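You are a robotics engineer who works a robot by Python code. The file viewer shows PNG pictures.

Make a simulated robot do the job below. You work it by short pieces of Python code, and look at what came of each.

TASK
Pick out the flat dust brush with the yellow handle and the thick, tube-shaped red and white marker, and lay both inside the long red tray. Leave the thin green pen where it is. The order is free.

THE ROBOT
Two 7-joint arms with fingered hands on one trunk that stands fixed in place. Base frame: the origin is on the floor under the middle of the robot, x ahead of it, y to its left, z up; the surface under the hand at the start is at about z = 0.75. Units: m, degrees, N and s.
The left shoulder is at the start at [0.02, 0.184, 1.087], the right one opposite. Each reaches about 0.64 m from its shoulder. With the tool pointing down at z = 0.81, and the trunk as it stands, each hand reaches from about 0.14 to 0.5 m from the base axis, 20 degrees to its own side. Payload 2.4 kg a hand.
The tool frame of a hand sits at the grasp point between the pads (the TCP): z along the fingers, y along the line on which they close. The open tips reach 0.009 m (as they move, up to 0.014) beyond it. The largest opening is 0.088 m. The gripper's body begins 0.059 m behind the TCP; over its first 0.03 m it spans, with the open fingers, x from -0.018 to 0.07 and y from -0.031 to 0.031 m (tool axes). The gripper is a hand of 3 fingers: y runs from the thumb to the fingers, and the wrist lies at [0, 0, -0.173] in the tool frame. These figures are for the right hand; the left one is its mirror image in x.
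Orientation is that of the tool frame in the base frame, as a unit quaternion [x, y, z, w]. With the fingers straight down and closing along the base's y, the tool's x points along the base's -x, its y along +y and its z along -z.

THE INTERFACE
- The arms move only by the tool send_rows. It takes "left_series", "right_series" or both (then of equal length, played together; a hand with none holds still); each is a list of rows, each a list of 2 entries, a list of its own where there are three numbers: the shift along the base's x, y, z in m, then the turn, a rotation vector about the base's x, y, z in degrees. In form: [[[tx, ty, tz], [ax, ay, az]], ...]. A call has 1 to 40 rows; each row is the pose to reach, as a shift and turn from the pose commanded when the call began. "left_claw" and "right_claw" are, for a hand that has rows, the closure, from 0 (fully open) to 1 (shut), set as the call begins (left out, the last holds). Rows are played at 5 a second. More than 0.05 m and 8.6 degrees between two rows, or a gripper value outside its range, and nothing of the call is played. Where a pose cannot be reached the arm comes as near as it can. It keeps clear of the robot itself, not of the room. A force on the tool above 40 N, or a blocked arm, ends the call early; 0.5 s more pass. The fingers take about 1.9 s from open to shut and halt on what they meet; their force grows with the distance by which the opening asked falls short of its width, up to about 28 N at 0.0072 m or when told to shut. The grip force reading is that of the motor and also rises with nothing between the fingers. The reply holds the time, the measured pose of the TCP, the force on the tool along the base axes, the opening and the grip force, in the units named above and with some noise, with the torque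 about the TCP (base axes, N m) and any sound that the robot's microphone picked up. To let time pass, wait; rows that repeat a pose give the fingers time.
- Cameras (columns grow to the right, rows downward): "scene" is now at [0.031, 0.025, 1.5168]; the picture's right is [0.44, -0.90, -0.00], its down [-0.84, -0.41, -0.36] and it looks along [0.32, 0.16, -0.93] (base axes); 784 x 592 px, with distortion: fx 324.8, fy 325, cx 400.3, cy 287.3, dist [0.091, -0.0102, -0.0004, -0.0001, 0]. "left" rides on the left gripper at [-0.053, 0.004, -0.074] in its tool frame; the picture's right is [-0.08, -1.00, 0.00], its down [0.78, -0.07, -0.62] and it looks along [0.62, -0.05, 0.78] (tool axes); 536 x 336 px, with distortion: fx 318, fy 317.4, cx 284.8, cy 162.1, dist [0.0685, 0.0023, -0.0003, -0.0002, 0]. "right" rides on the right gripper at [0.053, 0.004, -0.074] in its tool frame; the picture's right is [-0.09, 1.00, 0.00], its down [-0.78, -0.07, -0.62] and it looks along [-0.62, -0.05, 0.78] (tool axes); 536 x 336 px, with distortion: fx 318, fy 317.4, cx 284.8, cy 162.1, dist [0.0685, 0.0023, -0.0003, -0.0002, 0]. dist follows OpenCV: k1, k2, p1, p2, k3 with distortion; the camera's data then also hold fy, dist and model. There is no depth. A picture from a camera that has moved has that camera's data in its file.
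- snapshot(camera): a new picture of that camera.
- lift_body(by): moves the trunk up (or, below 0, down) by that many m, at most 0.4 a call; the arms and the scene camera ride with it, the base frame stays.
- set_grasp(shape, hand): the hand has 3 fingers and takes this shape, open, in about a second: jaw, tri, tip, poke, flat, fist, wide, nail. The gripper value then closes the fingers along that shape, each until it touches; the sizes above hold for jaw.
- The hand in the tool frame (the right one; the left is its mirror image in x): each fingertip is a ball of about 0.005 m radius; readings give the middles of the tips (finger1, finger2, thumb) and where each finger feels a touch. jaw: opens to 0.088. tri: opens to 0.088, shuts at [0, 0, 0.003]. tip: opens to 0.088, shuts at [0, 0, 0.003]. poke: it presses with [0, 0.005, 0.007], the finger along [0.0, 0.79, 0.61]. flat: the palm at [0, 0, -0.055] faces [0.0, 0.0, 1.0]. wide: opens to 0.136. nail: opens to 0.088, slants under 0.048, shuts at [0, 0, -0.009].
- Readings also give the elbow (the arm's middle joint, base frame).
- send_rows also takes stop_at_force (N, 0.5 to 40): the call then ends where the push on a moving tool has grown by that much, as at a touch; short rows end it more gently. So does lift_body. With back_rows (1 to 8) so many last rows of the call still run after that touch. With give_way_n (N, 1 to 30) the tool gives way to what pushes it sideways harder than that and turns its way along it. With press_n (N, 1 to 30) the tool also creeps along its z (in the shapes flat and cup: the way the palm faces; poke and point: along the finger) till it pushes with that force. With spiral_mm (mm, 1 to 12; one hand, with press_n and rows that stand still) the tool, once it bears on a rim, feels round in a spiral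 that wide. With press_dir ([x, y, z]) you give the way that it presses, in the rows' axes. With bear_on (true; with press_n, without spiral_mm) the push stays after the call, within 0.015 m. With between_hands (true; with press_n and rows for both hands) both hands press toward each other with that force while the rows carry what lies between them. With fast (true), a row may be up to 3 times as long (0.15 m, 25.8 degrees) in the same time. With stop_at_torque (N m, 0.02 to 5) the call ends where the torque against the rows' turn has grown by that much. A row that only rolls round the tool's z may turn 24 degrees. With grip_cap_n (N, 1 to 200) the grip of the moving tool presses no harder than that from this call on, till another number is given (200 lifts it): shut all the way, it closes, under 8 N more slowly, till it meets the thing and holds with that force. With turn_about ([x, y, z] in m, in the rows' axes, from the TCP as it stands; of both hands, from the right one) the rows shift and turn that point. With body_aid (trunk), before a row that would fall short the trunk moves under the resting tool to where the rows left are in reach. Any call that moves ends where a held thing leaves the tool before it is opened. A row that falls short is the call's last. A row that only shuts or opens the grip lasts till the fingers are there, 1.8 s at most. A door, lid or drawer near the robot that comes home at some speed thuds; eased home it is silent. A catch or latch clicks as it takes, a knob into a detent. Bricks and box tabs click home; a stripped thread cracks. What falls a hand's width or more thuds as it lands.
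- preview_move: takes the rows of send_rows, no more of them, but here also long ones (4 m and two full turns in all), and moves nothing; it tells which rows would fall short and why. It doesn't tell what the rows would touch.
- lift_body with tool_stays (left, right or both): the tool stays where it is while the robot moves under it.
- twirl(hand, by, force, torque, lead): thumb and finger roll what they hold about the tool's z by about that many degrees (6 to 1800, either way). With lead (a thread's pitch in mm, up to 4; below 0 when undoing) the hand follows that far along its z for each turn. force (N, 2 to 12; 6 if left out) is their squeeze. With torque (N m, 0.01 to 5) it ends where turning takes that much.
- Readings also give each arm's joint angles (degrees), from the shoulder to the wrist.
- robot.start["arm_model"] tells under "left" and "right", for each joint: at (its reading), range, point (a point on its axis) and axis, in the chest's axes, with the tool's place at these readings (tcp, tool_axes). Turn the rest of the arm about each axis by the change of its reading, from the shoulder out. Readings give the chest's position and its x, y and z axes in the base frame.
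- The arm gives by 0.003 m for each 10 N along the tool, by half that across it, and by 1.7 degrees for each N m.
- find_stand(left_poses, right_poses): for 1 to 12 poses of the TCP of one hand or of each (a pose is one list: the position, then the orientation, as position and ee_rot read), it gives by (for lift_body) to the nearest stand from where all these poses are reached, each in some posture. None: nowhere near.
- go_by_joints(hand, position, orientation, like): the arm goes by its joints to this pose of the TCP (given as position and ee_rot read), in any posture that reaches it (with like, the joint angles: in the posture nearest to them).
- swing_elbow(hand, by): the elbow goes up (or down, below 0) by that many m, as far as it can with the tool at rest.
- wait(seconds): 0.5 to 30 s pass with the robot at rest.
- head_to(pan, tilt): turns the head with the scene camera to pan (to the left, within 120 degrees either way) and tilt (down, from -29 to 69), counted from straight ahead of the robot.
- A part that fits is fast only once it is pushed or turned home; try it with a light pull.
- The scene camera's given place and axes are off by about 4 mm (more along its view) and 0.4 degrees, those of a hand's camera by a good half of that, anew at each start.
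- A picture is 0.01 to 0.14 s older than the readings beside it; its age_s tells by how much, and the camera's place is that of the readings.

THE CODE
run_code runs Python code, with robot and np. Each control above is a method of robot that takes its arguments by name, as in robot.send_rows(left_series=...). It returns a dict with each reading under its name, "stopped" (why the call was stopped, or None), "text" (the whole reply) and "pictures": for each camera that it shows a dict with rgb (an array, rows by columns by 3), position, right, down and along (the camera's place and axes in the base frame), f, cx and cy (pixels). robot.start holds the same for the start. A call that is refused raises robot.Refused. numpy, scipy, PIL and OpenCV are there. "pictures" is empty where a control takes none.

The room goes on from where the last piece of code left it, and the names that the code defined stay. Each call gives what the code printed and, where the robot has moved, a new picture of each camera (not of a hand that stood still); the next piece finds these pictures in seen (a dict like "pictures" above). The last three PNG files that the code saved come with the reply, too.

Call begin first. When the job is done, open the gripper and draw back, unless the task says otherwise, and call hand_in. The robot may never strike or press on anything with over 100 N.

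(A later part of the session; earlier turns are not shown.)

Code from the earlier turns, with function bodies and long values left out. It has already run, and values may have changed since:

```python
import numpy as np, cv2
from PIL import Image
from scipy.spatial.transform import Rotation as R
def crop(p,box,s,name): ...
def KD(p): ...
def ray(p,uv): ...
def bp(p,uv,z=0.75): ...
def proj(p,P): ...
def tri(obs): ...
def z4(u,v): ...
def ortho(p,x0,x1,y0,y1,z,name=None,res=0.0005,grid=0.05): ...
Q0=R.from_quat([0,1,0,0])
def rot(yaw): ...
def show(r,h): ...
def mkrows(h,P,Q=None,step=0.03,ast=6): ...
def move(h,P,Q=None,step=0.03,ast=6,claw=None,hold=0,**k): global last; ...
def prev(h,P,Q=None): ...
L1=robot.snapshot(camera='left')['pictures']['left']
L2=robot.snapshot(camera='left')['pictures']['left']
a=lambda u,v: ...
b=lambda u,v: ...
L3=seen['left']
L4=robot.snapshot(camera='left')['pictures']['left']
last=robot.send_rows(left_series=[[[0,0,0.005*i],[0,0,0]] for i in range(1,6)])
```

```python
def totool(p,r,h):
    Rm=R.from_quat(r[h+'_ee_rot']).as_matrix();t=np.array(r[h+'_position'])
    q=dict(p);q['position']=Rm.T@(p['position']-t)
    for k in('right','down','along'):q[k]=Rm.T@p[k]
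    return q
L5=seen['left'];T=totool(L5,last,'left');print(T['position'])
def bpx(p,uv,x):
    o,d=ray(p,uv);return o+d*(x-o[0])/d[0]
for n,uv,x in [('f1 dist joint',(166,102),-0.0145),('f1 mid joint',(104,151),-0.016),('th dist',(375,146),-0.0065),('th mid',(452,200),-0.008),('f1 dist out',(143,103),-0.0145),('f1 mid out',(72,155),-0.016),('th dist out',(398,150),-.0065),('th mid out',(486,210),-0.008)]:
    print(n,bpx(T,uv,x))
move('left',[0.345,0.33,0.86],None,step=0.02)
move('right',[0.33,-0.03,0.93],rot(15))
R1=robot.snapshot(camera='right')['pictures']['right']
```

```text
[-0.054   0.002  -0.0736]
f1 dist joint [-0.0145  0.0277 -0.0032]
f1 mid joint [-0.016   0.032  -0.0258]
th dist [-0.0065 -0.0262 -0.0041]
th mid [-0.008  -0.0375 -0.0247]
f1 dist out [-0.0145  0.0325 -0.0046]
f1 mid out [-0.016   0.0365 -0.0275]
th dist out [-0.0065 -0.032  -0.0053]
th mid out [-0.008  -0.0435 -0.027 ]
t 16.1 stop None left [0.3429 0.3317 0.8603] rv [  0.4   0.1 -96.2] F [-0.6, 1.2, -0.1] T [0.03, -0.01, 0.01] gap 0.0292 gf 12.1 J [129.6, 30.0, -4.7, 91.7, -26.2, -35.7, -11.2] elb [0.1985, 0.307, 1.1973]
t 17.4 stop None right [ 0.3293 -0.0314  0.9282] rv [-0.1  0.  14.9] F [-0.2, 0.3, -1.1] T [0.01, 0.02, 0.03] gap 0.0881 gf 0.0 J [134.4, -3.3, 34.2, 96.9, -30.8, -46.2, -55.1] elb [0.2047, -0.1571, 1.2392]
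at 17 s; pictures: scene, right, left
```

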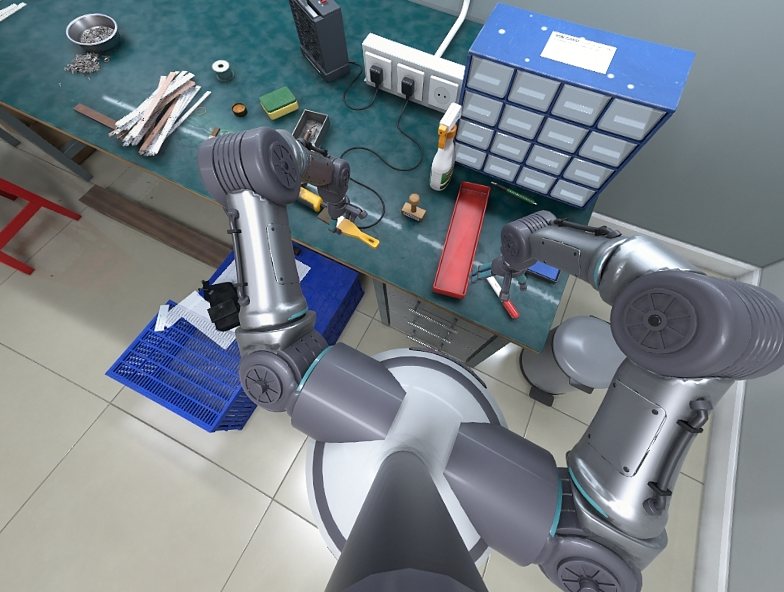

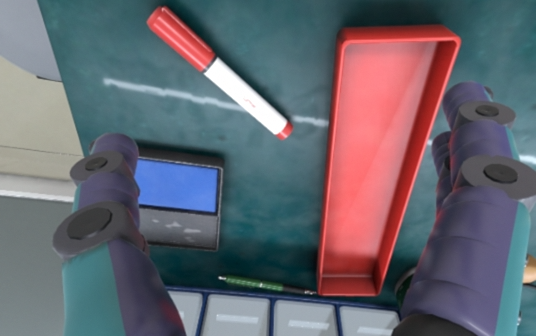

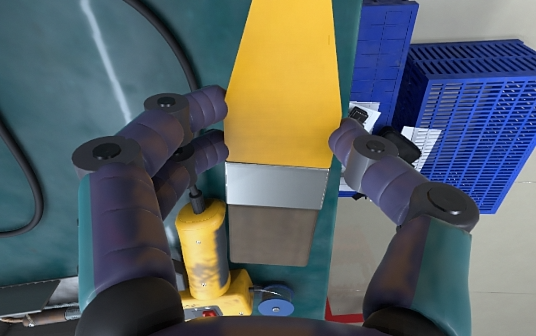

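```python
move('right',[0.31,-0.13,0.90],rot(50))
R2=robot.snapshot(camera='right')['pictures']['right']
crop(R1,(130,0,480,310),3,'a.png');crop(R2,(100,0,450,310),3,'b.png')
```

```text
t 19.0 stop None right [ 0.3103 -0.1303  0.9006] rv [ 0.2 -0.1 50.2] F [-0.3, 0.0, 0.6] T [-0.02, 0.0, 0.0] gap 0.0881 gf 0.0 J [134.9, 16.3, 26.6, 113.9, -50.8, -39.2, -87.4] elb [0.2012, -0.2393, 1.2329]
at 19 s; pictures: scene, right, a.png, b.png
```

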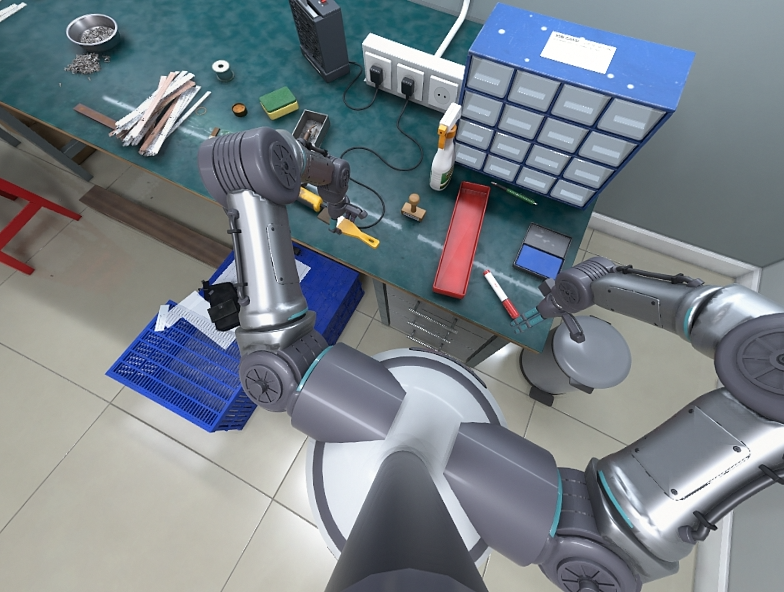

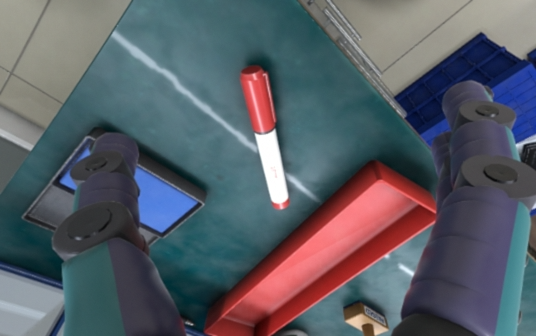

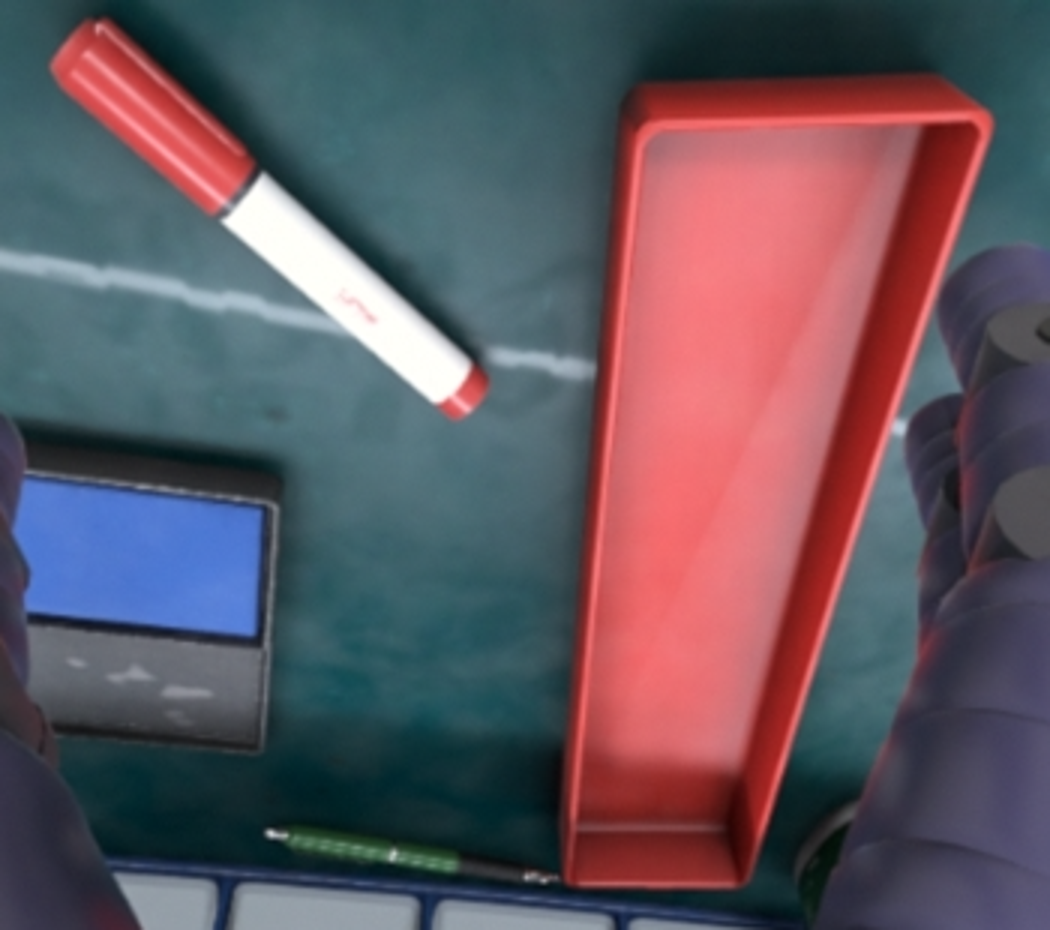

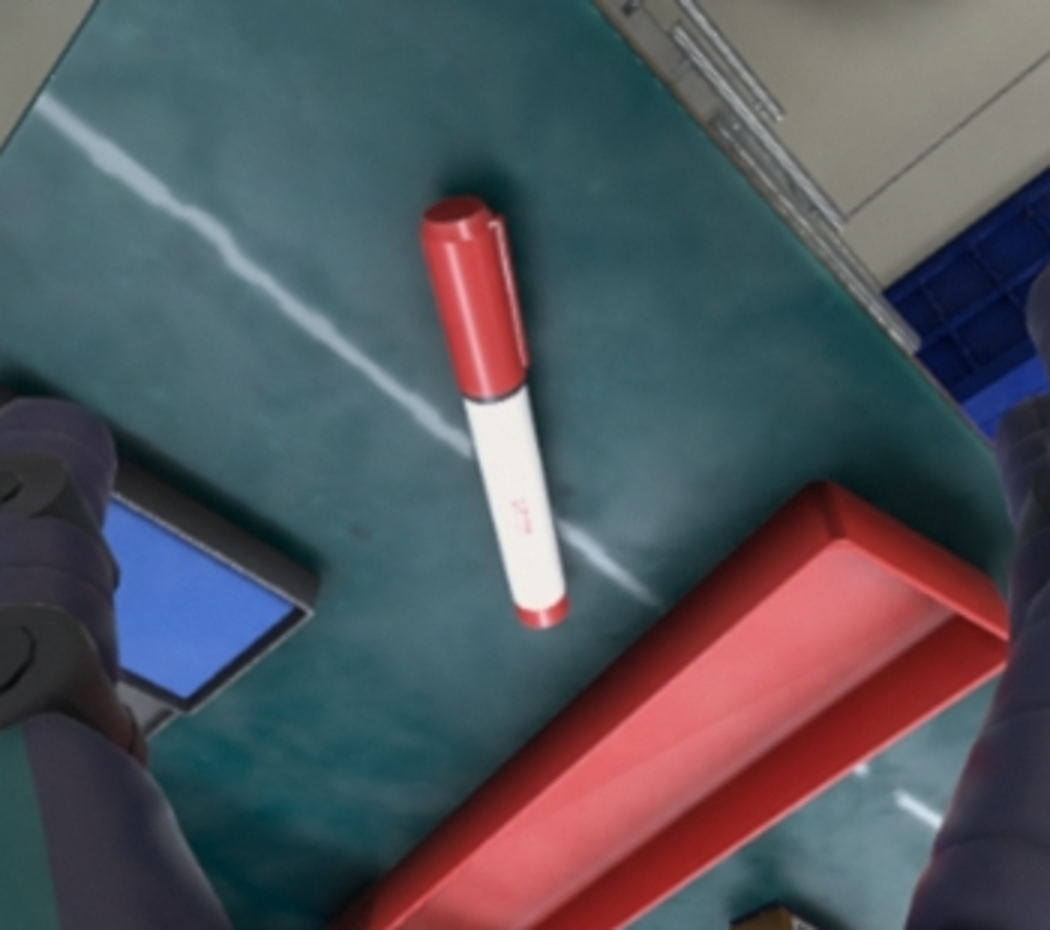

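```python
a=lambda u,v:(130+(u+.5)/3-.5,(v+.5)/3-.5)
b=lambda u,v:(100+(u+.5)/3-.5,(v+.5)/3-.5)
print('rim fr',tri([(R1,a(641,128)),(R2,b(840,537))]))
print('bottom fr',tri([(R1,a(632,88)),(R2,b(820,481))]))
print('mk ring',tri([(R1,a(241,195)),(R2,b(495,398))]))
print('mk txt',tri([(R1,a(357,306)),(R2,b(522,516))]))
print('pad',tri([(R1,a(264,508)),(R2,b(297,611))]))
print('rim br',tri([(R1,a(568,884)),(R2,(205,331))]))
ortho(R1,0.3,0.7,-0.16,0.18,0.78,'a.png',res=0.0004,grid=0.02)
ortho(R2,0.3,0.7,-0.16,0.18,0.78,'b.png',res=0.0004,grid=0.02)
ortho(R2,0.3,0.48,-0.16,0.02,0.759,'c.png',res=0.0002,grid=0.02)
```

```text
rim fr (array([0.3391, 0.0085, 0.78  ]), [array([ 0.6, -2.1]), array([-1.3,  1.1])])
bottom fr (array([0.3386, 0.0096, 0.754 ]), [array([ 0.2, -0.8]), array([-0.5,  0.4])])
mk ring (array([ 0.378 , -0.0824,  0.7658]), [array([-0.1,  0.3]), array([ 0.2, -0.2])])
mk txt (array([ 0.4015, -0.0506,  0.768 ]), [array([ 0.2, -0.6]), array([-0.4,  0.4])])
pad (array([ 0.4781, -0.0723,  0.7673]), [array([ 0. , -0.2]), array([-0.1,  0.2])])
rim br (array([0.6506, 0.0673, 0.7827]), [array([ 0.2, -1. ]), array([-0.6,  1. ])])
at 19 s; pictures: a.png, b.png, c.png
```

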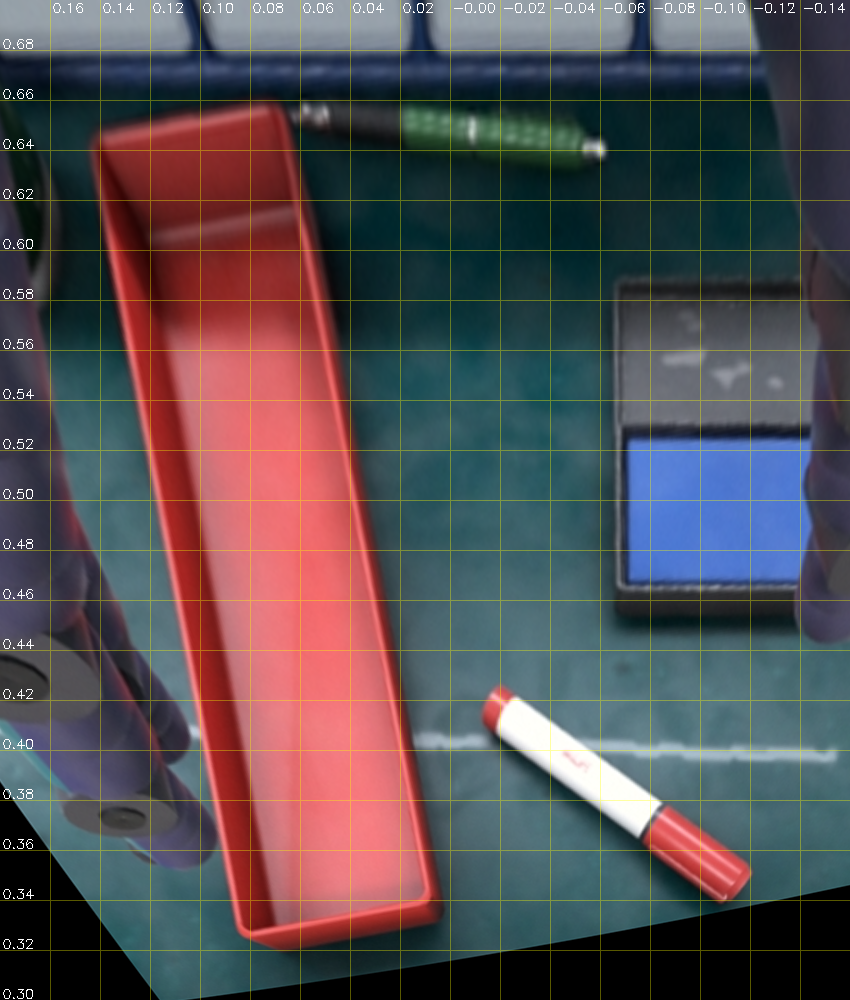

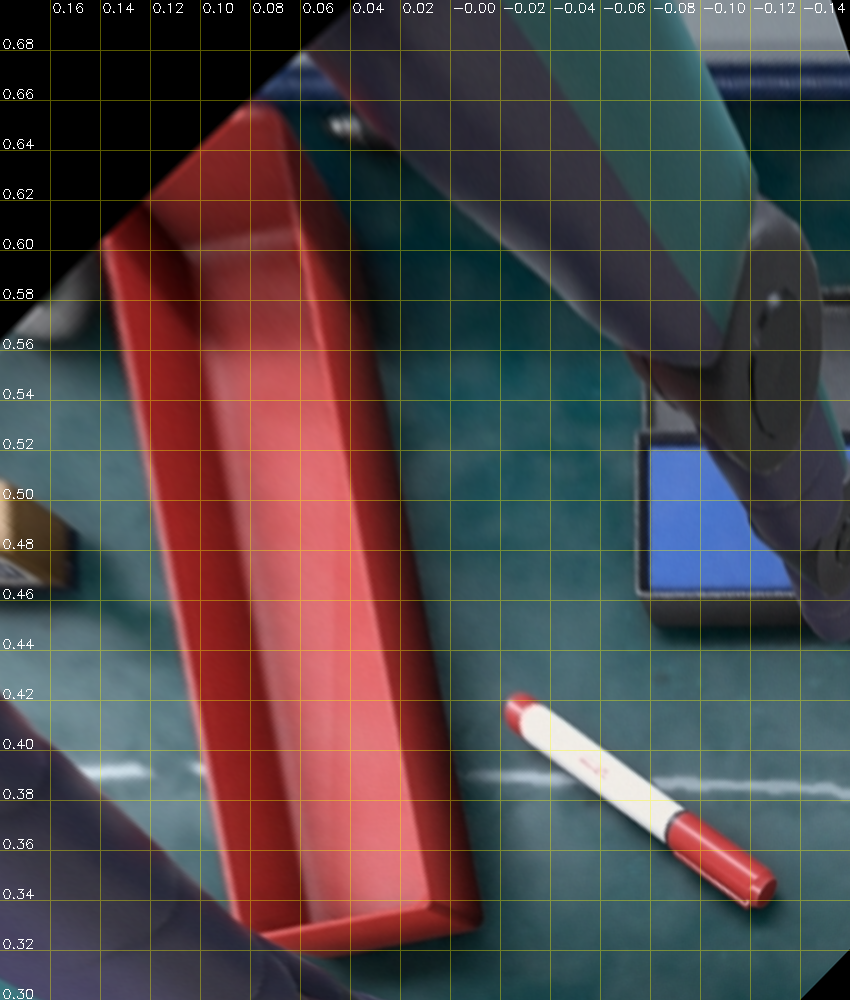

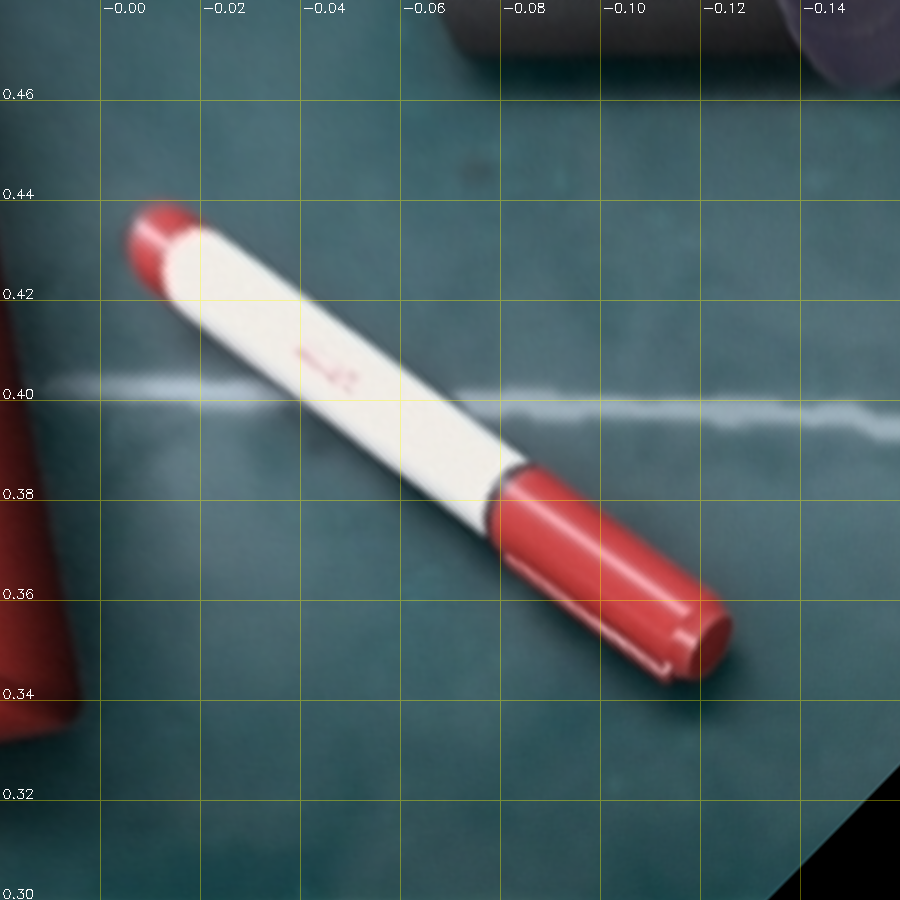

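```python
th=np.radians(10.5);ax=np.array([np.cos(th),np.sin(th),0]);lat=np.array([-np.sin(th),np.cos(th),0])
F0=np.array([0.334,0.046,0])
def tp(s,z,l=0): return F0+s*ax+l*lat+np.array([0,0,z])
def pose(P,Q): return list(map(float,P))+list(map(float,Q.as_quat()))
print(tp(0.21,0.765),tp(0.075,0.765))
print(robot.find_stand(left_poses=[pose(tp(0.21,0.765),rot(10.5)),pose(tp(0.21,0.85),rot(10.5))])['text'])
print(robot.find_stand(right_poses=[pose(tp(0.075,0.765),rot(10.5)),pose(tp(0.075,0.82),rot(10.5))])['text'])
print(robot.find_stand(left_poses=[pose([0.39,-0.067,0.76],rot(54)),pose([0.39,-0.067,0.82],rot(54))])['text'])
prev('left',tp(0.21,0.765),rot(10.5))
prev('right',tp(0.075,0.765),rot(10.5))
prev('right',tp(0.075,0.82),rot(10.5))
```

```text
[0.5405 0.0843 0.765 ] [0.4077 0.0597 0.765 ]
by: None
by: None
by: None
left hand would fall short: row 12, 13, 14, 15, 16, 17, 18 (row 12: the arm is stretched; short by 0.01 m and 3.0 degrees; no clear posture reaches the last pose from here; with body_aid the robot looks for a place from which the rows are in reach)
left fingertips at the last pose, as now bent (base frame): [[0.546, 0.104, 0.761], [0.53, 0.101, 0.761], [0.545, 0.063, 0.761]]
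right hand would fall short: row 9 (row 9: joint 2 at its end (1 is at the shoulder); short by 0.025 m and 4.0 degrees; the last pose is in reach with the trunk moved by -0.1 m; with body_aid the robot looks for a place from which the rows are in reach)
right fingertips at the last pose, as now bent (base frame): [[0.392, 0.108, 0.762], [0.408, 0.111, 0.762], [0.418, 0.012, 0.763]]
right hand would fall short: row 8 (row 8: joint 2 at its end (1 is at the shoulder); short by 0.008 m and 1.0 degrees; the last pose is in reach with the trunk moved by -0.05 m; with body_aid the robot looks for a place from which the rows are in reach)
right fingertips at the last pose, as now bent (base frame): [[0.392, 0.108, 0.817], [0.408, 0.111, 0.817], [0.418, 0.012, 0.818]]
at 19 s; pictures: scene
```

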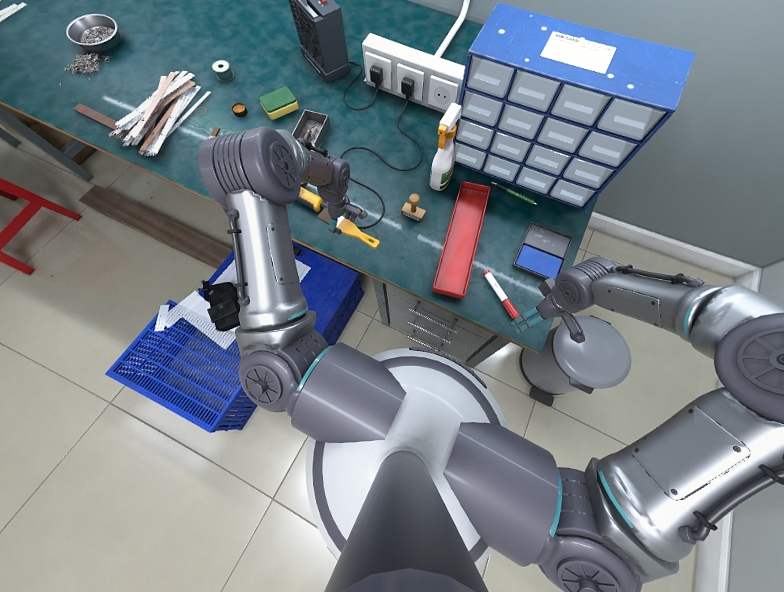

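```python
move('left',[0.35,0.30,0.885],None,step=0.02)
last=robot.lift_body(by=-0.12,tool_stays='both'); show(last,'left'); show(last,'right'); print(last['chest position'])
def rotp(yaw,pitch): return R.from_euler('z',yaw,degrees=True)*R.from_euler('y',-pitch,degrees=True)*Q0
print(rotp(10.5,8).apply([0,0,1]))
move('left',tp(0.08,0.88,0.01),rot(10.5),step=0.02,ast=5)
for s,pt in [(0.12,0),(0.135,8),(0.145,8),(0.16,20),(0.17,25)]:
    print(s,pt);prev('left',tp(s,0.768),rotp(10.5,pt))
```

```text
t 20.0 stop None left [0.3514 0.2986 0.8851] rv [  0.4   0.1 -96.2] F [1.5, -0.2, -0.5] T [0.0, 0.03, 0.0] gap 0.0292 gf 11.8 J [133.5, 24.3, -3.0, 94.9, -24.0, -37.7, -6.9] elb [0.1969, 0.2833, 1.2162]
t 22.4 stop None left [0.3516 0.2995 0.8846] rv [  0.4   0.1 -96.2] F [-0.9, -0.5, -0.8] T [0.01, 0.0, 0.0] gap 0.0292 gf 11.6 J [151.5, 22.9, -2.8, 90.5, -21.9, -59.7, -8.7] elb [0.1477, 0.2779, 1.1494]
t 22.4 stop None right [ 0.311  -0.1293  0.9016] rv [ 0.1  0.  50.1] F [0.3, 0.9, 0.2] T [0.01, 0.01, 0.03] gap 0.0881 gf 0.0 J [150.3, 23.0, 35.7, 107.4, -38.6, -64.2, -95.7] elb [0.1508, -0.2655, 1.1547]
[0.0001, 0.0003, 0.9657]
[ 0.1368  0.0254 -0.9903]
t 23.4 stop stopped in row 3 (left hand): the held thing left the tool; the commanded pose is now the measured one left [0.3553 0.285  0.8845] rv [  0.3   0.3 -89.5] F [0.2, -0.5, 0.6] T [0.0, -0.02, -0.02] gap 0.0076 gf 0.1 J [150.8, 19.9, -2.9, 91.0, -18.9, -58.7, -2.2] elb [0.1527, 0.2673, 1.1506]
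0.12 0
every row is in reach
left fingertips at the last pose, as now bent (base frame): [[0.457, 0.079, 0.765], [0.441, 0.076, 0.765], [0.452, 0.061, 0.765]]
0.135 8
every row is in reach
left fingertips at the last pose, as now bent (base frame): [[0.472, 0.082, 0.766], [0.457, 0.078, 0.763], [0.467, 0.065, 0.765]]
0.145 8
every row is in reach
left fingertips at the last pose, as now bent (base frame): [[0.482, 0.083, 0.766], [0.466, 0.08, 0.763], [0.477, 0.066, 0.765]]
0.16 20
every row is in reach
left fingertips at the last pose, as now bent (base frame): [[0.497, 0.086, 0.767], [0.482, 0.083, 0.762], [0.492, 0.069, 0.765]]
0.17 25
every row is in reach
left fingertips at the last pose, as now bent (base frame): [[0.507, 0.088, 0.768], [0.493, 0.085, 0.761], [0.502, 0.071, 0.765]]
at 23 s; pictures: scene, left
```

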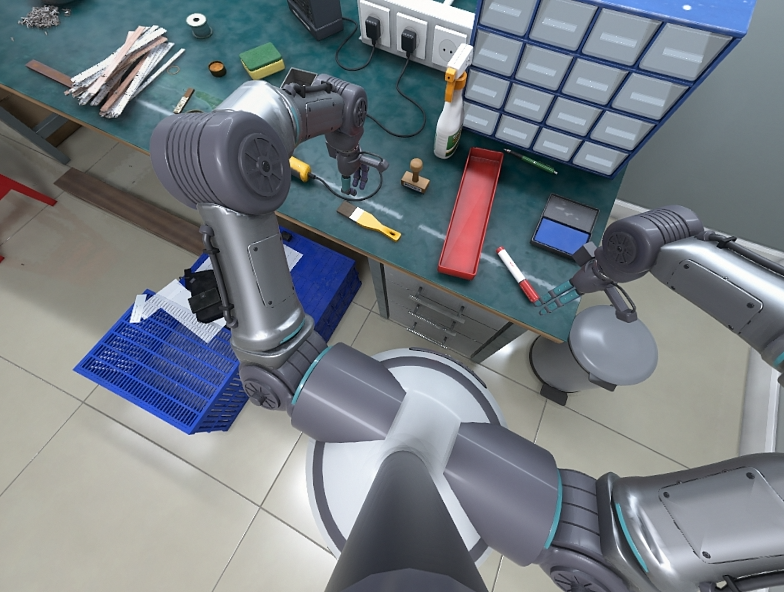

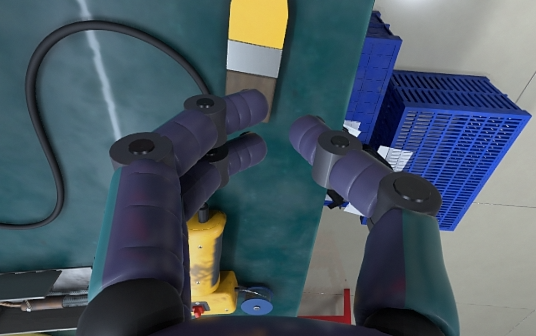

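```python
print(last['text'])
last=robot.set_grasp(shape='nail',hand='left'); show(last,'left'); print(last['left_fingertips'])
move('left',[0.35,0.21,0.87],rot(-92),step=0.02)
L6=robot.snapshot(camera='left')['pictures']['left']
ortho(L6,0.28,0.45,0.18,0.45,0.757,'a.png',res=0.0003,grid=0.02)
crop(L6,(160,0,400,240),4,'b.png')
```

```text
time: 23.4
left_position: [0.3553, 0.285, 0.8845]
left_ee_rot: [0.704, 0.71, 0.002, -0.002]
left_contact_force: [0.2, -0.5, 0.6]
left_ft_torque: [0.0, -0.02, -0.02]
left_finger_gap: 0.0076
left_grasp_force: 0.1
left_shape: jaw
left_fingertips: [[-0.0081, 0.0096, 0.0021], [0.0074, 0.0089, 0.003], [0.0003, -0.0082, 0.0022]]
left_joint angles: [150.8, 19.9, -2.9, 91.0, -18.9, -58.7, -2.2]
left_elbow: [0.1527, 0.2673, 1.1506]
right_position: [0.3102, -0.1289, 0.9004]
right_ee_rot: [-0.423, 0.906, 0.002, 0.001]
right_contact_force: [0.5, 0.1, 0.7]
right_ft_torque: [0.03, -0.03, -0.01]
right_finger_gap: 0.0881
right_grasp_force: 0.1
right_shape: jaw
right_fingertips: [[0.0075, 0.0497, 0.004], [-0.0085, 0.0483, 0.0046], [0.0002, -0.0498, 0.0042]]
right_joint angles: [150.3, 22.9, 35.7, 107.5, -38.7, -64.1, -95.7]
right_elbow: [0.1491, -0.2616, 1.1531]
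left joints allow a turn about the tool's z of: [200.0, -230.0]
trunk travel left (down, up): [-0.18, 0.65]
chest position: [0.0002, 0.0002, 0.9658]
chest axes: [[1.0, 0.0, -0.0003], [0.0, 1.0, 0.0001], [0.0003, -0.0001, 1.0]]
head pan, tilt: [26.2, 68.8]
heard: thud
stopped in row 3 (left hand): the held thing left the tool; the commanded pose is now the measured one
t 24.4 stop None left [0.3552 0.2852 0.8844] rv [  0.4   0.3 -89.7] F [-0.3, 0.0, 0.1] T [-0.01, 0.0, 0.01] gap 0.0879 gf 0.1 J [150.8, 19.9, -2.9, 91.0, -18.9, -58.7, -2.2] elb [0.1527, 0.2673, 1.1506]
[[-0.008, 0.0463, 0.0052], [0.0088, 0.0466, 0.0043], [-0.0001, -0.0483, 0.0038]]
t 25.6 stop None left [0.3478 0.2103 0.8692] rv [  0.3   0.1 -91.9] F [0.3, 0.5, 0.1] T [0.0, 0.0, -0.03] gap 0.0879 gf 0.0 J [150.6, 10.6, 4.1, 99.6, -14.7, -52.0, 5.7] elb [0.1563, 0.2258, 1.1593]
at 26 s; pictures: scene, left, a.png, b.png
```

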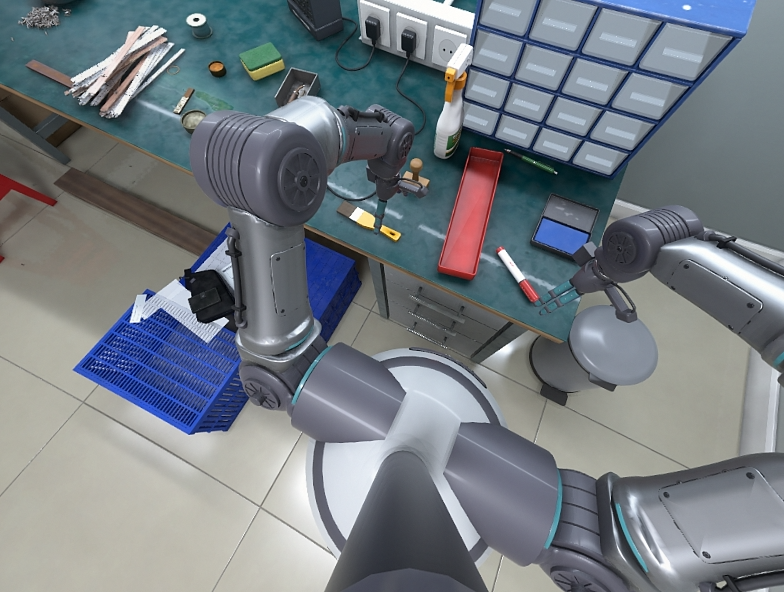

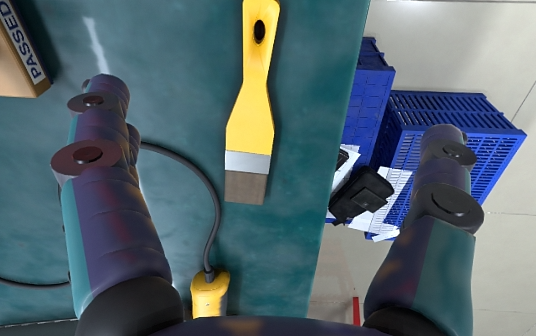

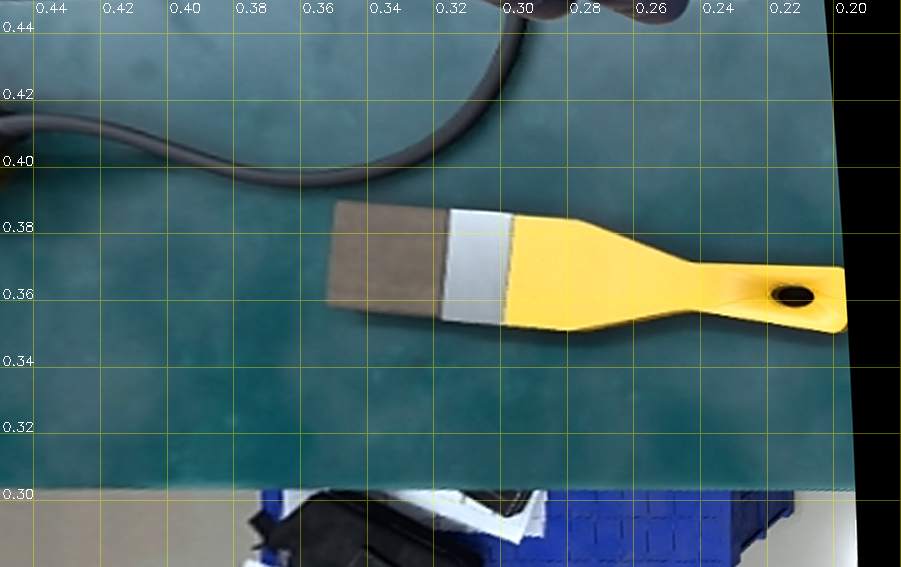

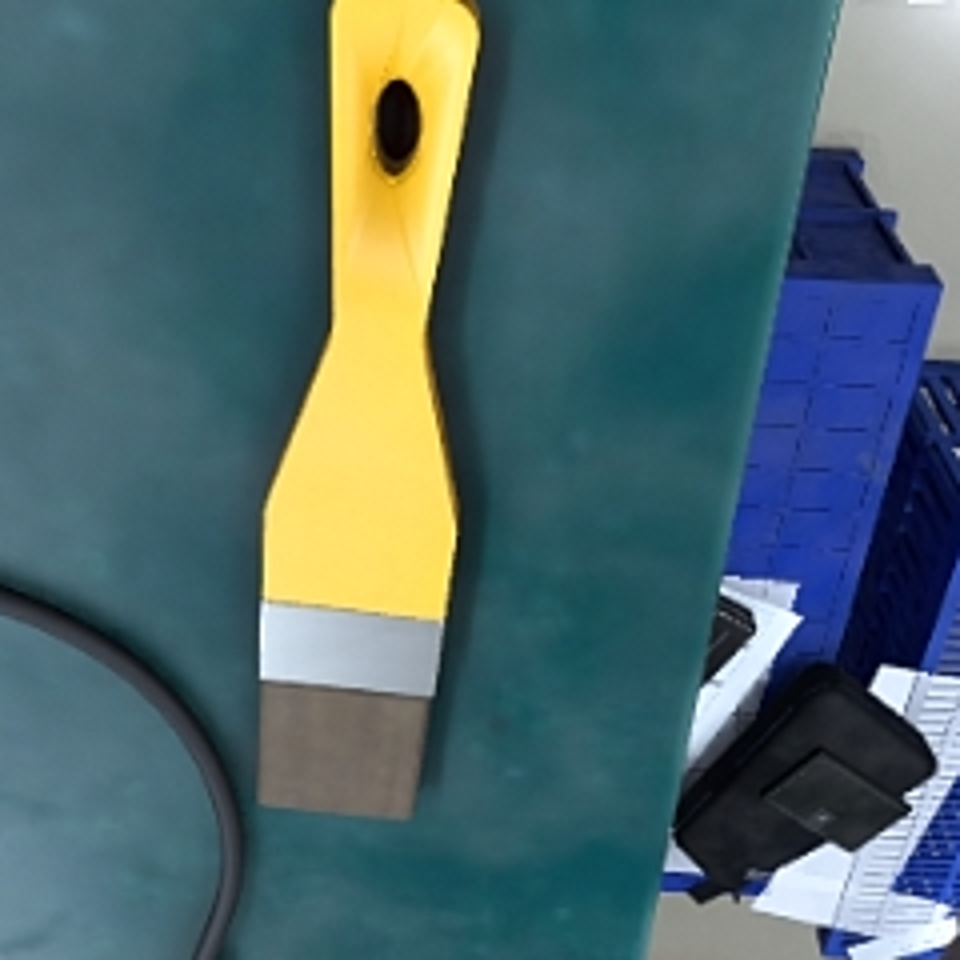

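```python
move('left',[0.3675,0.287,0.79],rot(-95),step=0.02,claw=0.5,hold=4)
print(last['left_fingertips'])
L7=robot.snapshot(camera='left')['pictures']['left']
ortho(L7,0.32,0.42,0.24,0.37,0.757,'a.png',res=0.00015,grid=0.01)
crop(L7,(60,40,500,300),2,'b.png')
```

```text
t 27.8 stop None left [0.3683 0.2878 0.7892] rv [ -0.3  -0.1 -94.9] F [-0.4, 0.2, 0.6] T [0.03, 0.01, -0.01] gap 0.0437 gf 0.1 J [134.7, 22.2, -0.9, 89.7, -20.7, -44.6, -6.7] elb [0.1953, 0.2728, 1.1042]
[[-0.0074, 0.026, -0.0083], [0.0072, 0.0271, -0.009], [0.0001, -0.0281, -0.0087]]
at 28 s; pictures: scene, left, a.png, b.png
```

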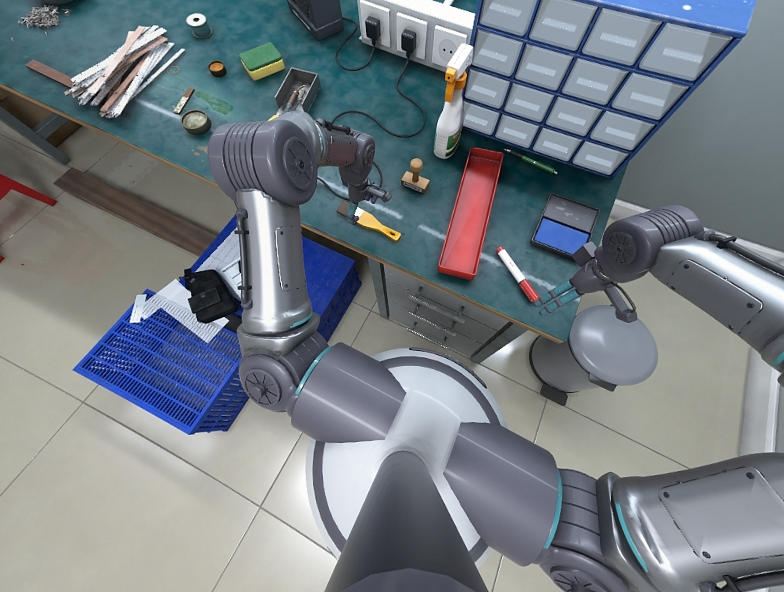

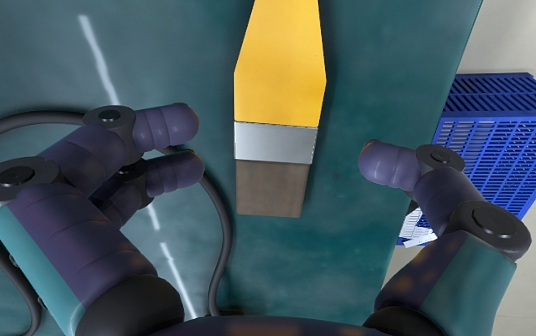

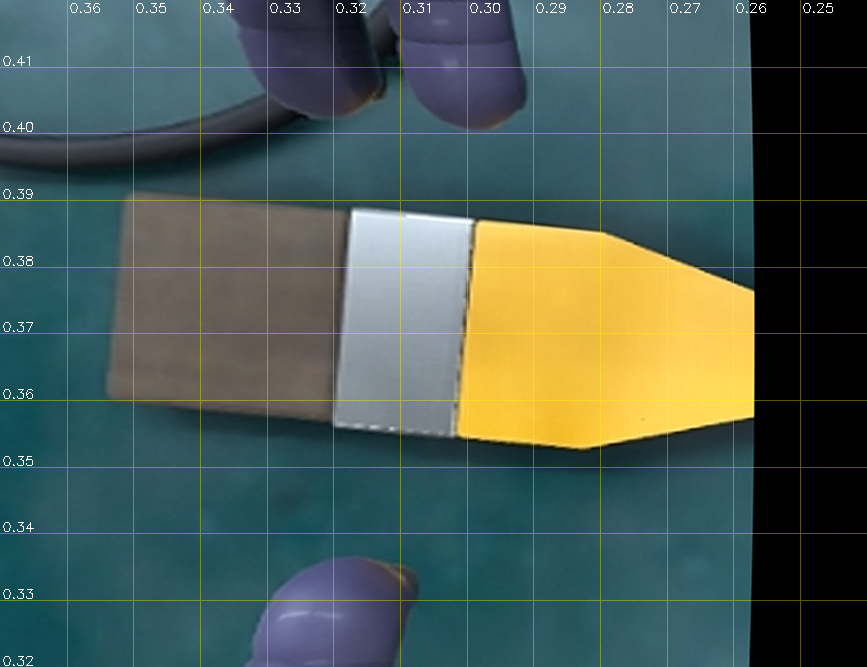

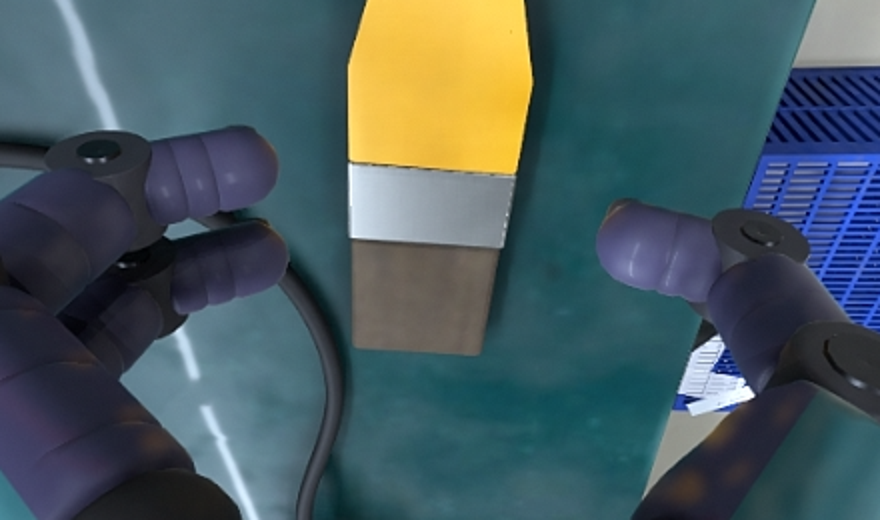

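```python
move('left',[0.3700,0.2915,0.754],rot(-95),step=0.008,stop_at_force=4)
Z=[[[0,0,0],[0,0,0]]]
last=robot.send_rows(left_series=Z*10,press_n=3); show(last,'left'); print(last['left_fingertips'],last.get('left_touch'))
Image.fromarray(robot.snapshot(camera='left')['pictures']['left']['rgb']).save('a.png')
```

```text
t 29.7 stop None left [0.3712 0.2915 0.7558] rv [ -0.4  -0.3 -94.9] F [0.2, 0.6, 0.5] T [0.02, 0.0, -0.03] gap 0.0437 gf 0.1 J [128.0, 22.8, -0.2, 87.4, -20.8, -40.3, -7.2] elb [0.2083, 0.277, 1.08]
t 31.9 stop None left [0.3708 0.2913 0.7458] rv [  0.    0.  -95.2] F [-0.1, 0.4, 2.2] T [-0.03, -0.03, -0.02] gap 0.0431 gf 0.1 J [126.3, 22.6, -0.1, 87.1, -21.0, -39.1, -7.3] elb [0.2146, 0.2781, 1.0757]
[[-0.0087, 0.0274, -0.0087], [0.0072, 0.0271, -0.009], [0.0001, -0.0281, -0.0087]] [[-0.007, 0.0246, -0.0028], [0.0077, 0.0239, -0.0029], [0.0001, -0.0283, -0.0032]]
at 32 s; pictures: scene, left, a.png
```

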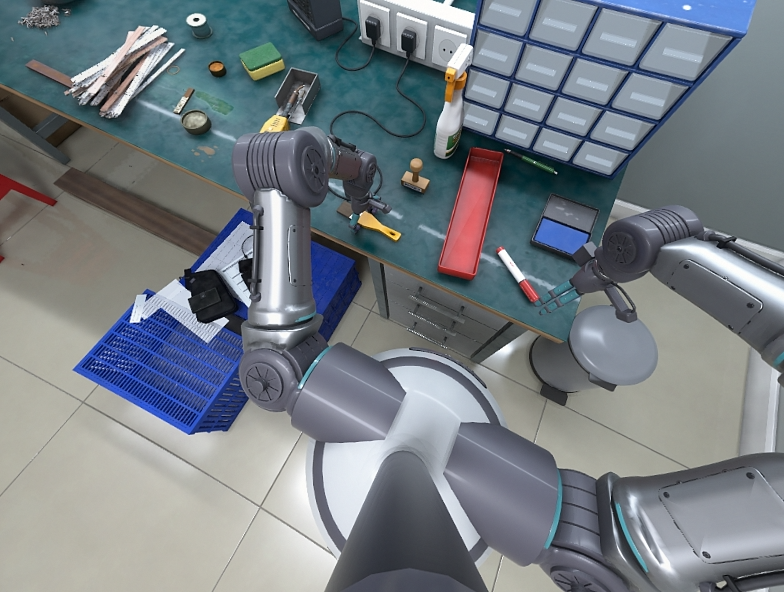

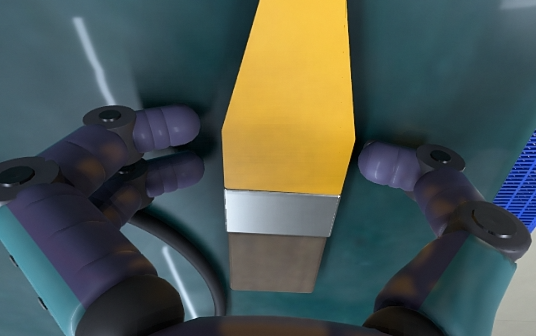

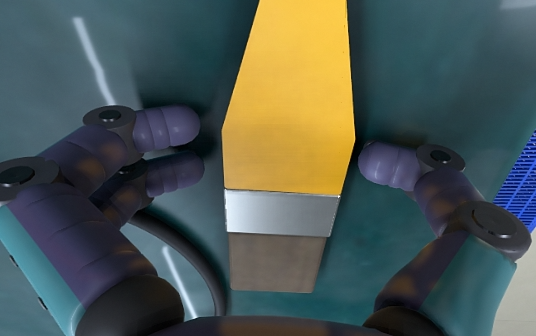

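```python
last=robot.send_rows(left_series=[[[0,0,0.003],[0,0,0]],[[-0.001,0.004,0.003],[0,0,0]],[[-0.001,0.004,0.002],[0,0,0]]]); show(last,'left')
last=robot.send_rows(left_series=Z*8,press_n=3); show(last,'left')
last=robot.send_rows(left_series=Z*10,press_n=3,left_claw=1.0,grip_cap_n=5); show(last,'left'); print(last['left_fingertips'],last.get('left_touch'))
Image.fromarray(robot.snapshot(camera='left')['pictures']['left']['rgb']).save('a.png')
last=robot.send_rows(left_series=[[[0,0,0.006*i],[0,0,0]] for i in range(1,3)]); show(last,'left');print(last['left_fingertips'],last.get('left_touch'))
Image.fromarray(robot.snapshot(camera='left')['pictures']['left']['rgb']).save('b.png')
for i in range(3):
    last=robot.wait(seconds=4); show(last,'left');print(last['left_fingertips'],last.get('left_touch'))
```

```text
t 32.7 stop None left [0.3712 0.2948 0.7473] rv [ -0.1   0.  -95.2] F [0.2, -0.1, -0.5] T [0.02, 0.0, 0.06] gap 0.0437 gf 0.1 J [126.5, 23.2, -0.3, 86.8, -21.1, -39.4, -7.8] elb [0.2113, 0.2786, 1.0779]
t 34.6 stop None left [0.3711 0.2948 0.7468] rv [  0.   -0.1 -95.2] F [-1.1, -0.8, 4.3] T [-0.05, -0.08, 0.0] gap 0.0429 gf 0.1 J [126.4, 23.2, -0.3, 86.9, -21.1, -39.1, -7.8] elb [0.2108, 0.2788, 1.0758]
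t 36.8 stop None left [0.3701 0.2947 0.7468] rv [  0.   -0.1 -95.2] F [0.6, 1.1, 1.9] T [0.01, 0.01, -0.01] gap 0.0301 gf 4.9 J [126.3, 23.2, -0.3, 86.9, -21.1, -39.1, -7.8] elb [0.2138, 0.2798, 1.0762]
[[-0.0079, 0.0188, -0.0091], [0.0078, 0.02, -0.0089], [-0.0005, -0.0232, -0.0097]] [[-0.0068, 0.0159, -0.0063], [0.0081, 0.0159, -0.0085], [-0.0003, -0.0188, -0.0081]]
t 37.5 stop None left [0.3702 0.2941 0.7559] rv [ -0.1   0.  -95.2] F [0.6, 0.4, -0.8] T [0.01, -0.02, -0.01] gap 0.0298 gf 4.5 J [128.1, 23.0, -0.6, 87.2, -21.0, -40.6, -7.9] elb [0.2082, 0.2768, 1.079]
[[-0.0078, 0.0189, -0.0086], [0.0078, 0.02, -0.0089], [-0.0005, -0.0232, -0.0097]] [[-0.0075, 0.0144, -0.0081], [0.0079, 0.0156, -0.0088], [-0.0008, -0.0187, -0.01]]
t 41.5 stop None left [0.3703 0.2941 0.7557] rv [ -0.1   0.  -95.2] F [-0.6, -0.2, 0.0] T [-0.01, 0.03, 0.0] gap 0.0294 gf 5.3 J [128.1, 23.0, -0.6, 87.2, -21.0, -40.6, -7.9] elb [0.2082, 0.2768, 1.079]
[[-0.0079, 0.0193, -0.009], [0.0077, 0.0194, -0.0089], [-0.0005, -0.0232, -0.0097]] [[-0.0082, 0.0149, -0.0089], [0.0078, 0.0171, -0.0084], [0.0001, -0.0194, -0.0096]]
t 45.5 stop None left [0.3703 0.2941 0.7557] rv [ -0.1   0.  -95.2] F [0.0, 0.4, -0.2] T [-0.02, -0.01, -0.03] gap 0.0294 gf 5.2 J [128.1, 23.0, -0.6, 87.2, -21.0, -40.6, -7.9] elb [0.2082, 0.2768, 1.079]
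[[-0.0079, 0.0193, -0.009], [0.0077, 0.0194, -0.0089], [-0.0005, -0.0232, -0.0097]] [[-0.0079, 0.0142, -0.0093], [0.008, 0.0161, -0.009], [0.0001, -0.0194, -0.0096]]
t 49.5 stop None left [0.3703 0.2941 0.7557] rv [ -0.1   0.  -95.2] F [-0.4, 0.7, -1.2] T [-0.03, -0.01, -0.03] gap 0.0294 gf 5.3 J [128.1, 23.0, -0.6, 87.2, -21.0, -40.6, -7.9] elb [0.2082, 0.2768, 1.079]
[[-0.0079, 0.0193, -0.009], [0.0077, 0.0194, -0.0089], [-0.0005, -0.0232, -0.0097]] [[-0.0077, 0.015, -0.0097], [0.0087, 0.0165, -0.0091], [0.0005, -0.0194, -0.01]]
at 50 s; pictures: scene, left, a.png, b.png
```

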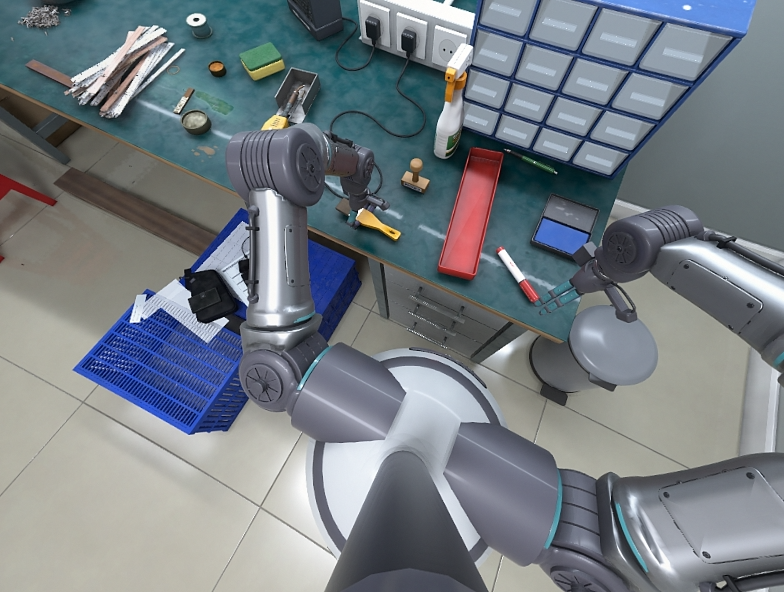

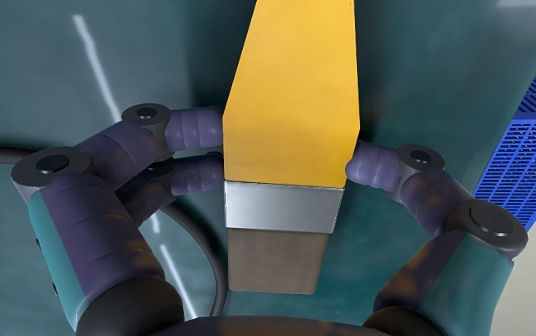

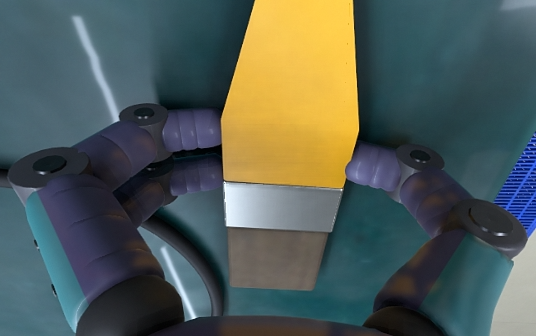

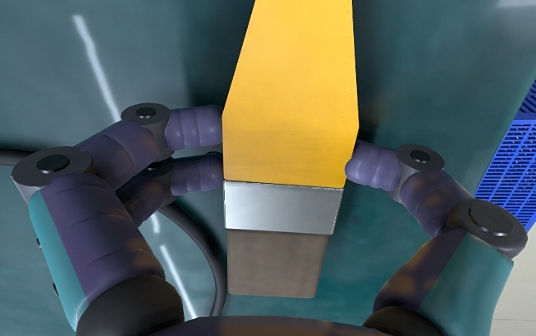

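```python
move('left',[0.370,0.294,0.775],None,step=0.005)
last=robot.wait(seconds=3); show(last,'left');print(last['left_fingertips'],last.get('left_touch'))
L8=robot.snapshot(camera='left')['pictures']['left'];Image.fromarray(L8['rgb']).save('a.png')
T=totool(L8,last,'left')
for n,uv,x in [('f1 dist joint',(146,113),-0.0135),('f1 mid joint',(53,163),-0.015),('th dist',(421,156),-0.006),('th mid',(492,220),-0.0075),('f1 dist out',(121,114),-0.0135),('f1 mid out',(12,172),-0.015),('th dist out',(445,162),-.006),('th mid out',(528,236),-0.0075)]:
    print(n,bpx(T,uv,x))
```

```text
t 50.7 stop None left [0.3712 0.2942 0.7778] rv [ -0.1   0.  -95.2] F [0.9, 0.0, -0.9] T [0.02, -0.02, 0.01] gap 0.0294 gf 5.2 J [131.8, 22.8, -1.1, 87.9, -20.7, -43.4, -8.0] elb [0.2035, 0.276, 1.0927]
t 53.7 stop None left [0.3712 0.2942 0.7776] rv [ -0.1   0.  -95.2] F [0.3, 1.0, -0.6] T [0.04, 0.0, 0.03] gap 0.0294 gf 4.7 J [131.8, 22.8, -1.1, 87.9, -20.7, -43.4, -8.0] elb [0.2035, 0.276, 1.0927]
[[-0.0079, 0.0193, -0.009], [0.0077, 0.0194, -0.0089], [-0.0005, -0.0232, -0.0097]] [[-0.0077, 0.0148, -0.0097], [0.0086, 0.0159, -0.0091], [0.0, -0.0187, -0.0103]]
f1 dist joint [-0.0135  0.0312 -0.0063]
f1 mid joint [-0.015   0.039  -0.0273]
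th dist [-0.006  -0.0362 -0.0054]
th mid [-0.0075 -0.042  -0.0276]
f1 dist out [-0.0135  0.0361 -0.0076]
f1 mid out [-0.015   0.0434 -0.0301]
th dist out [-0.006  -0.0416 -0.0073]
th mid out [-0.0075 -0.0468 -0.031 ]
at 54 s; pictures: scene, left, a.png
```

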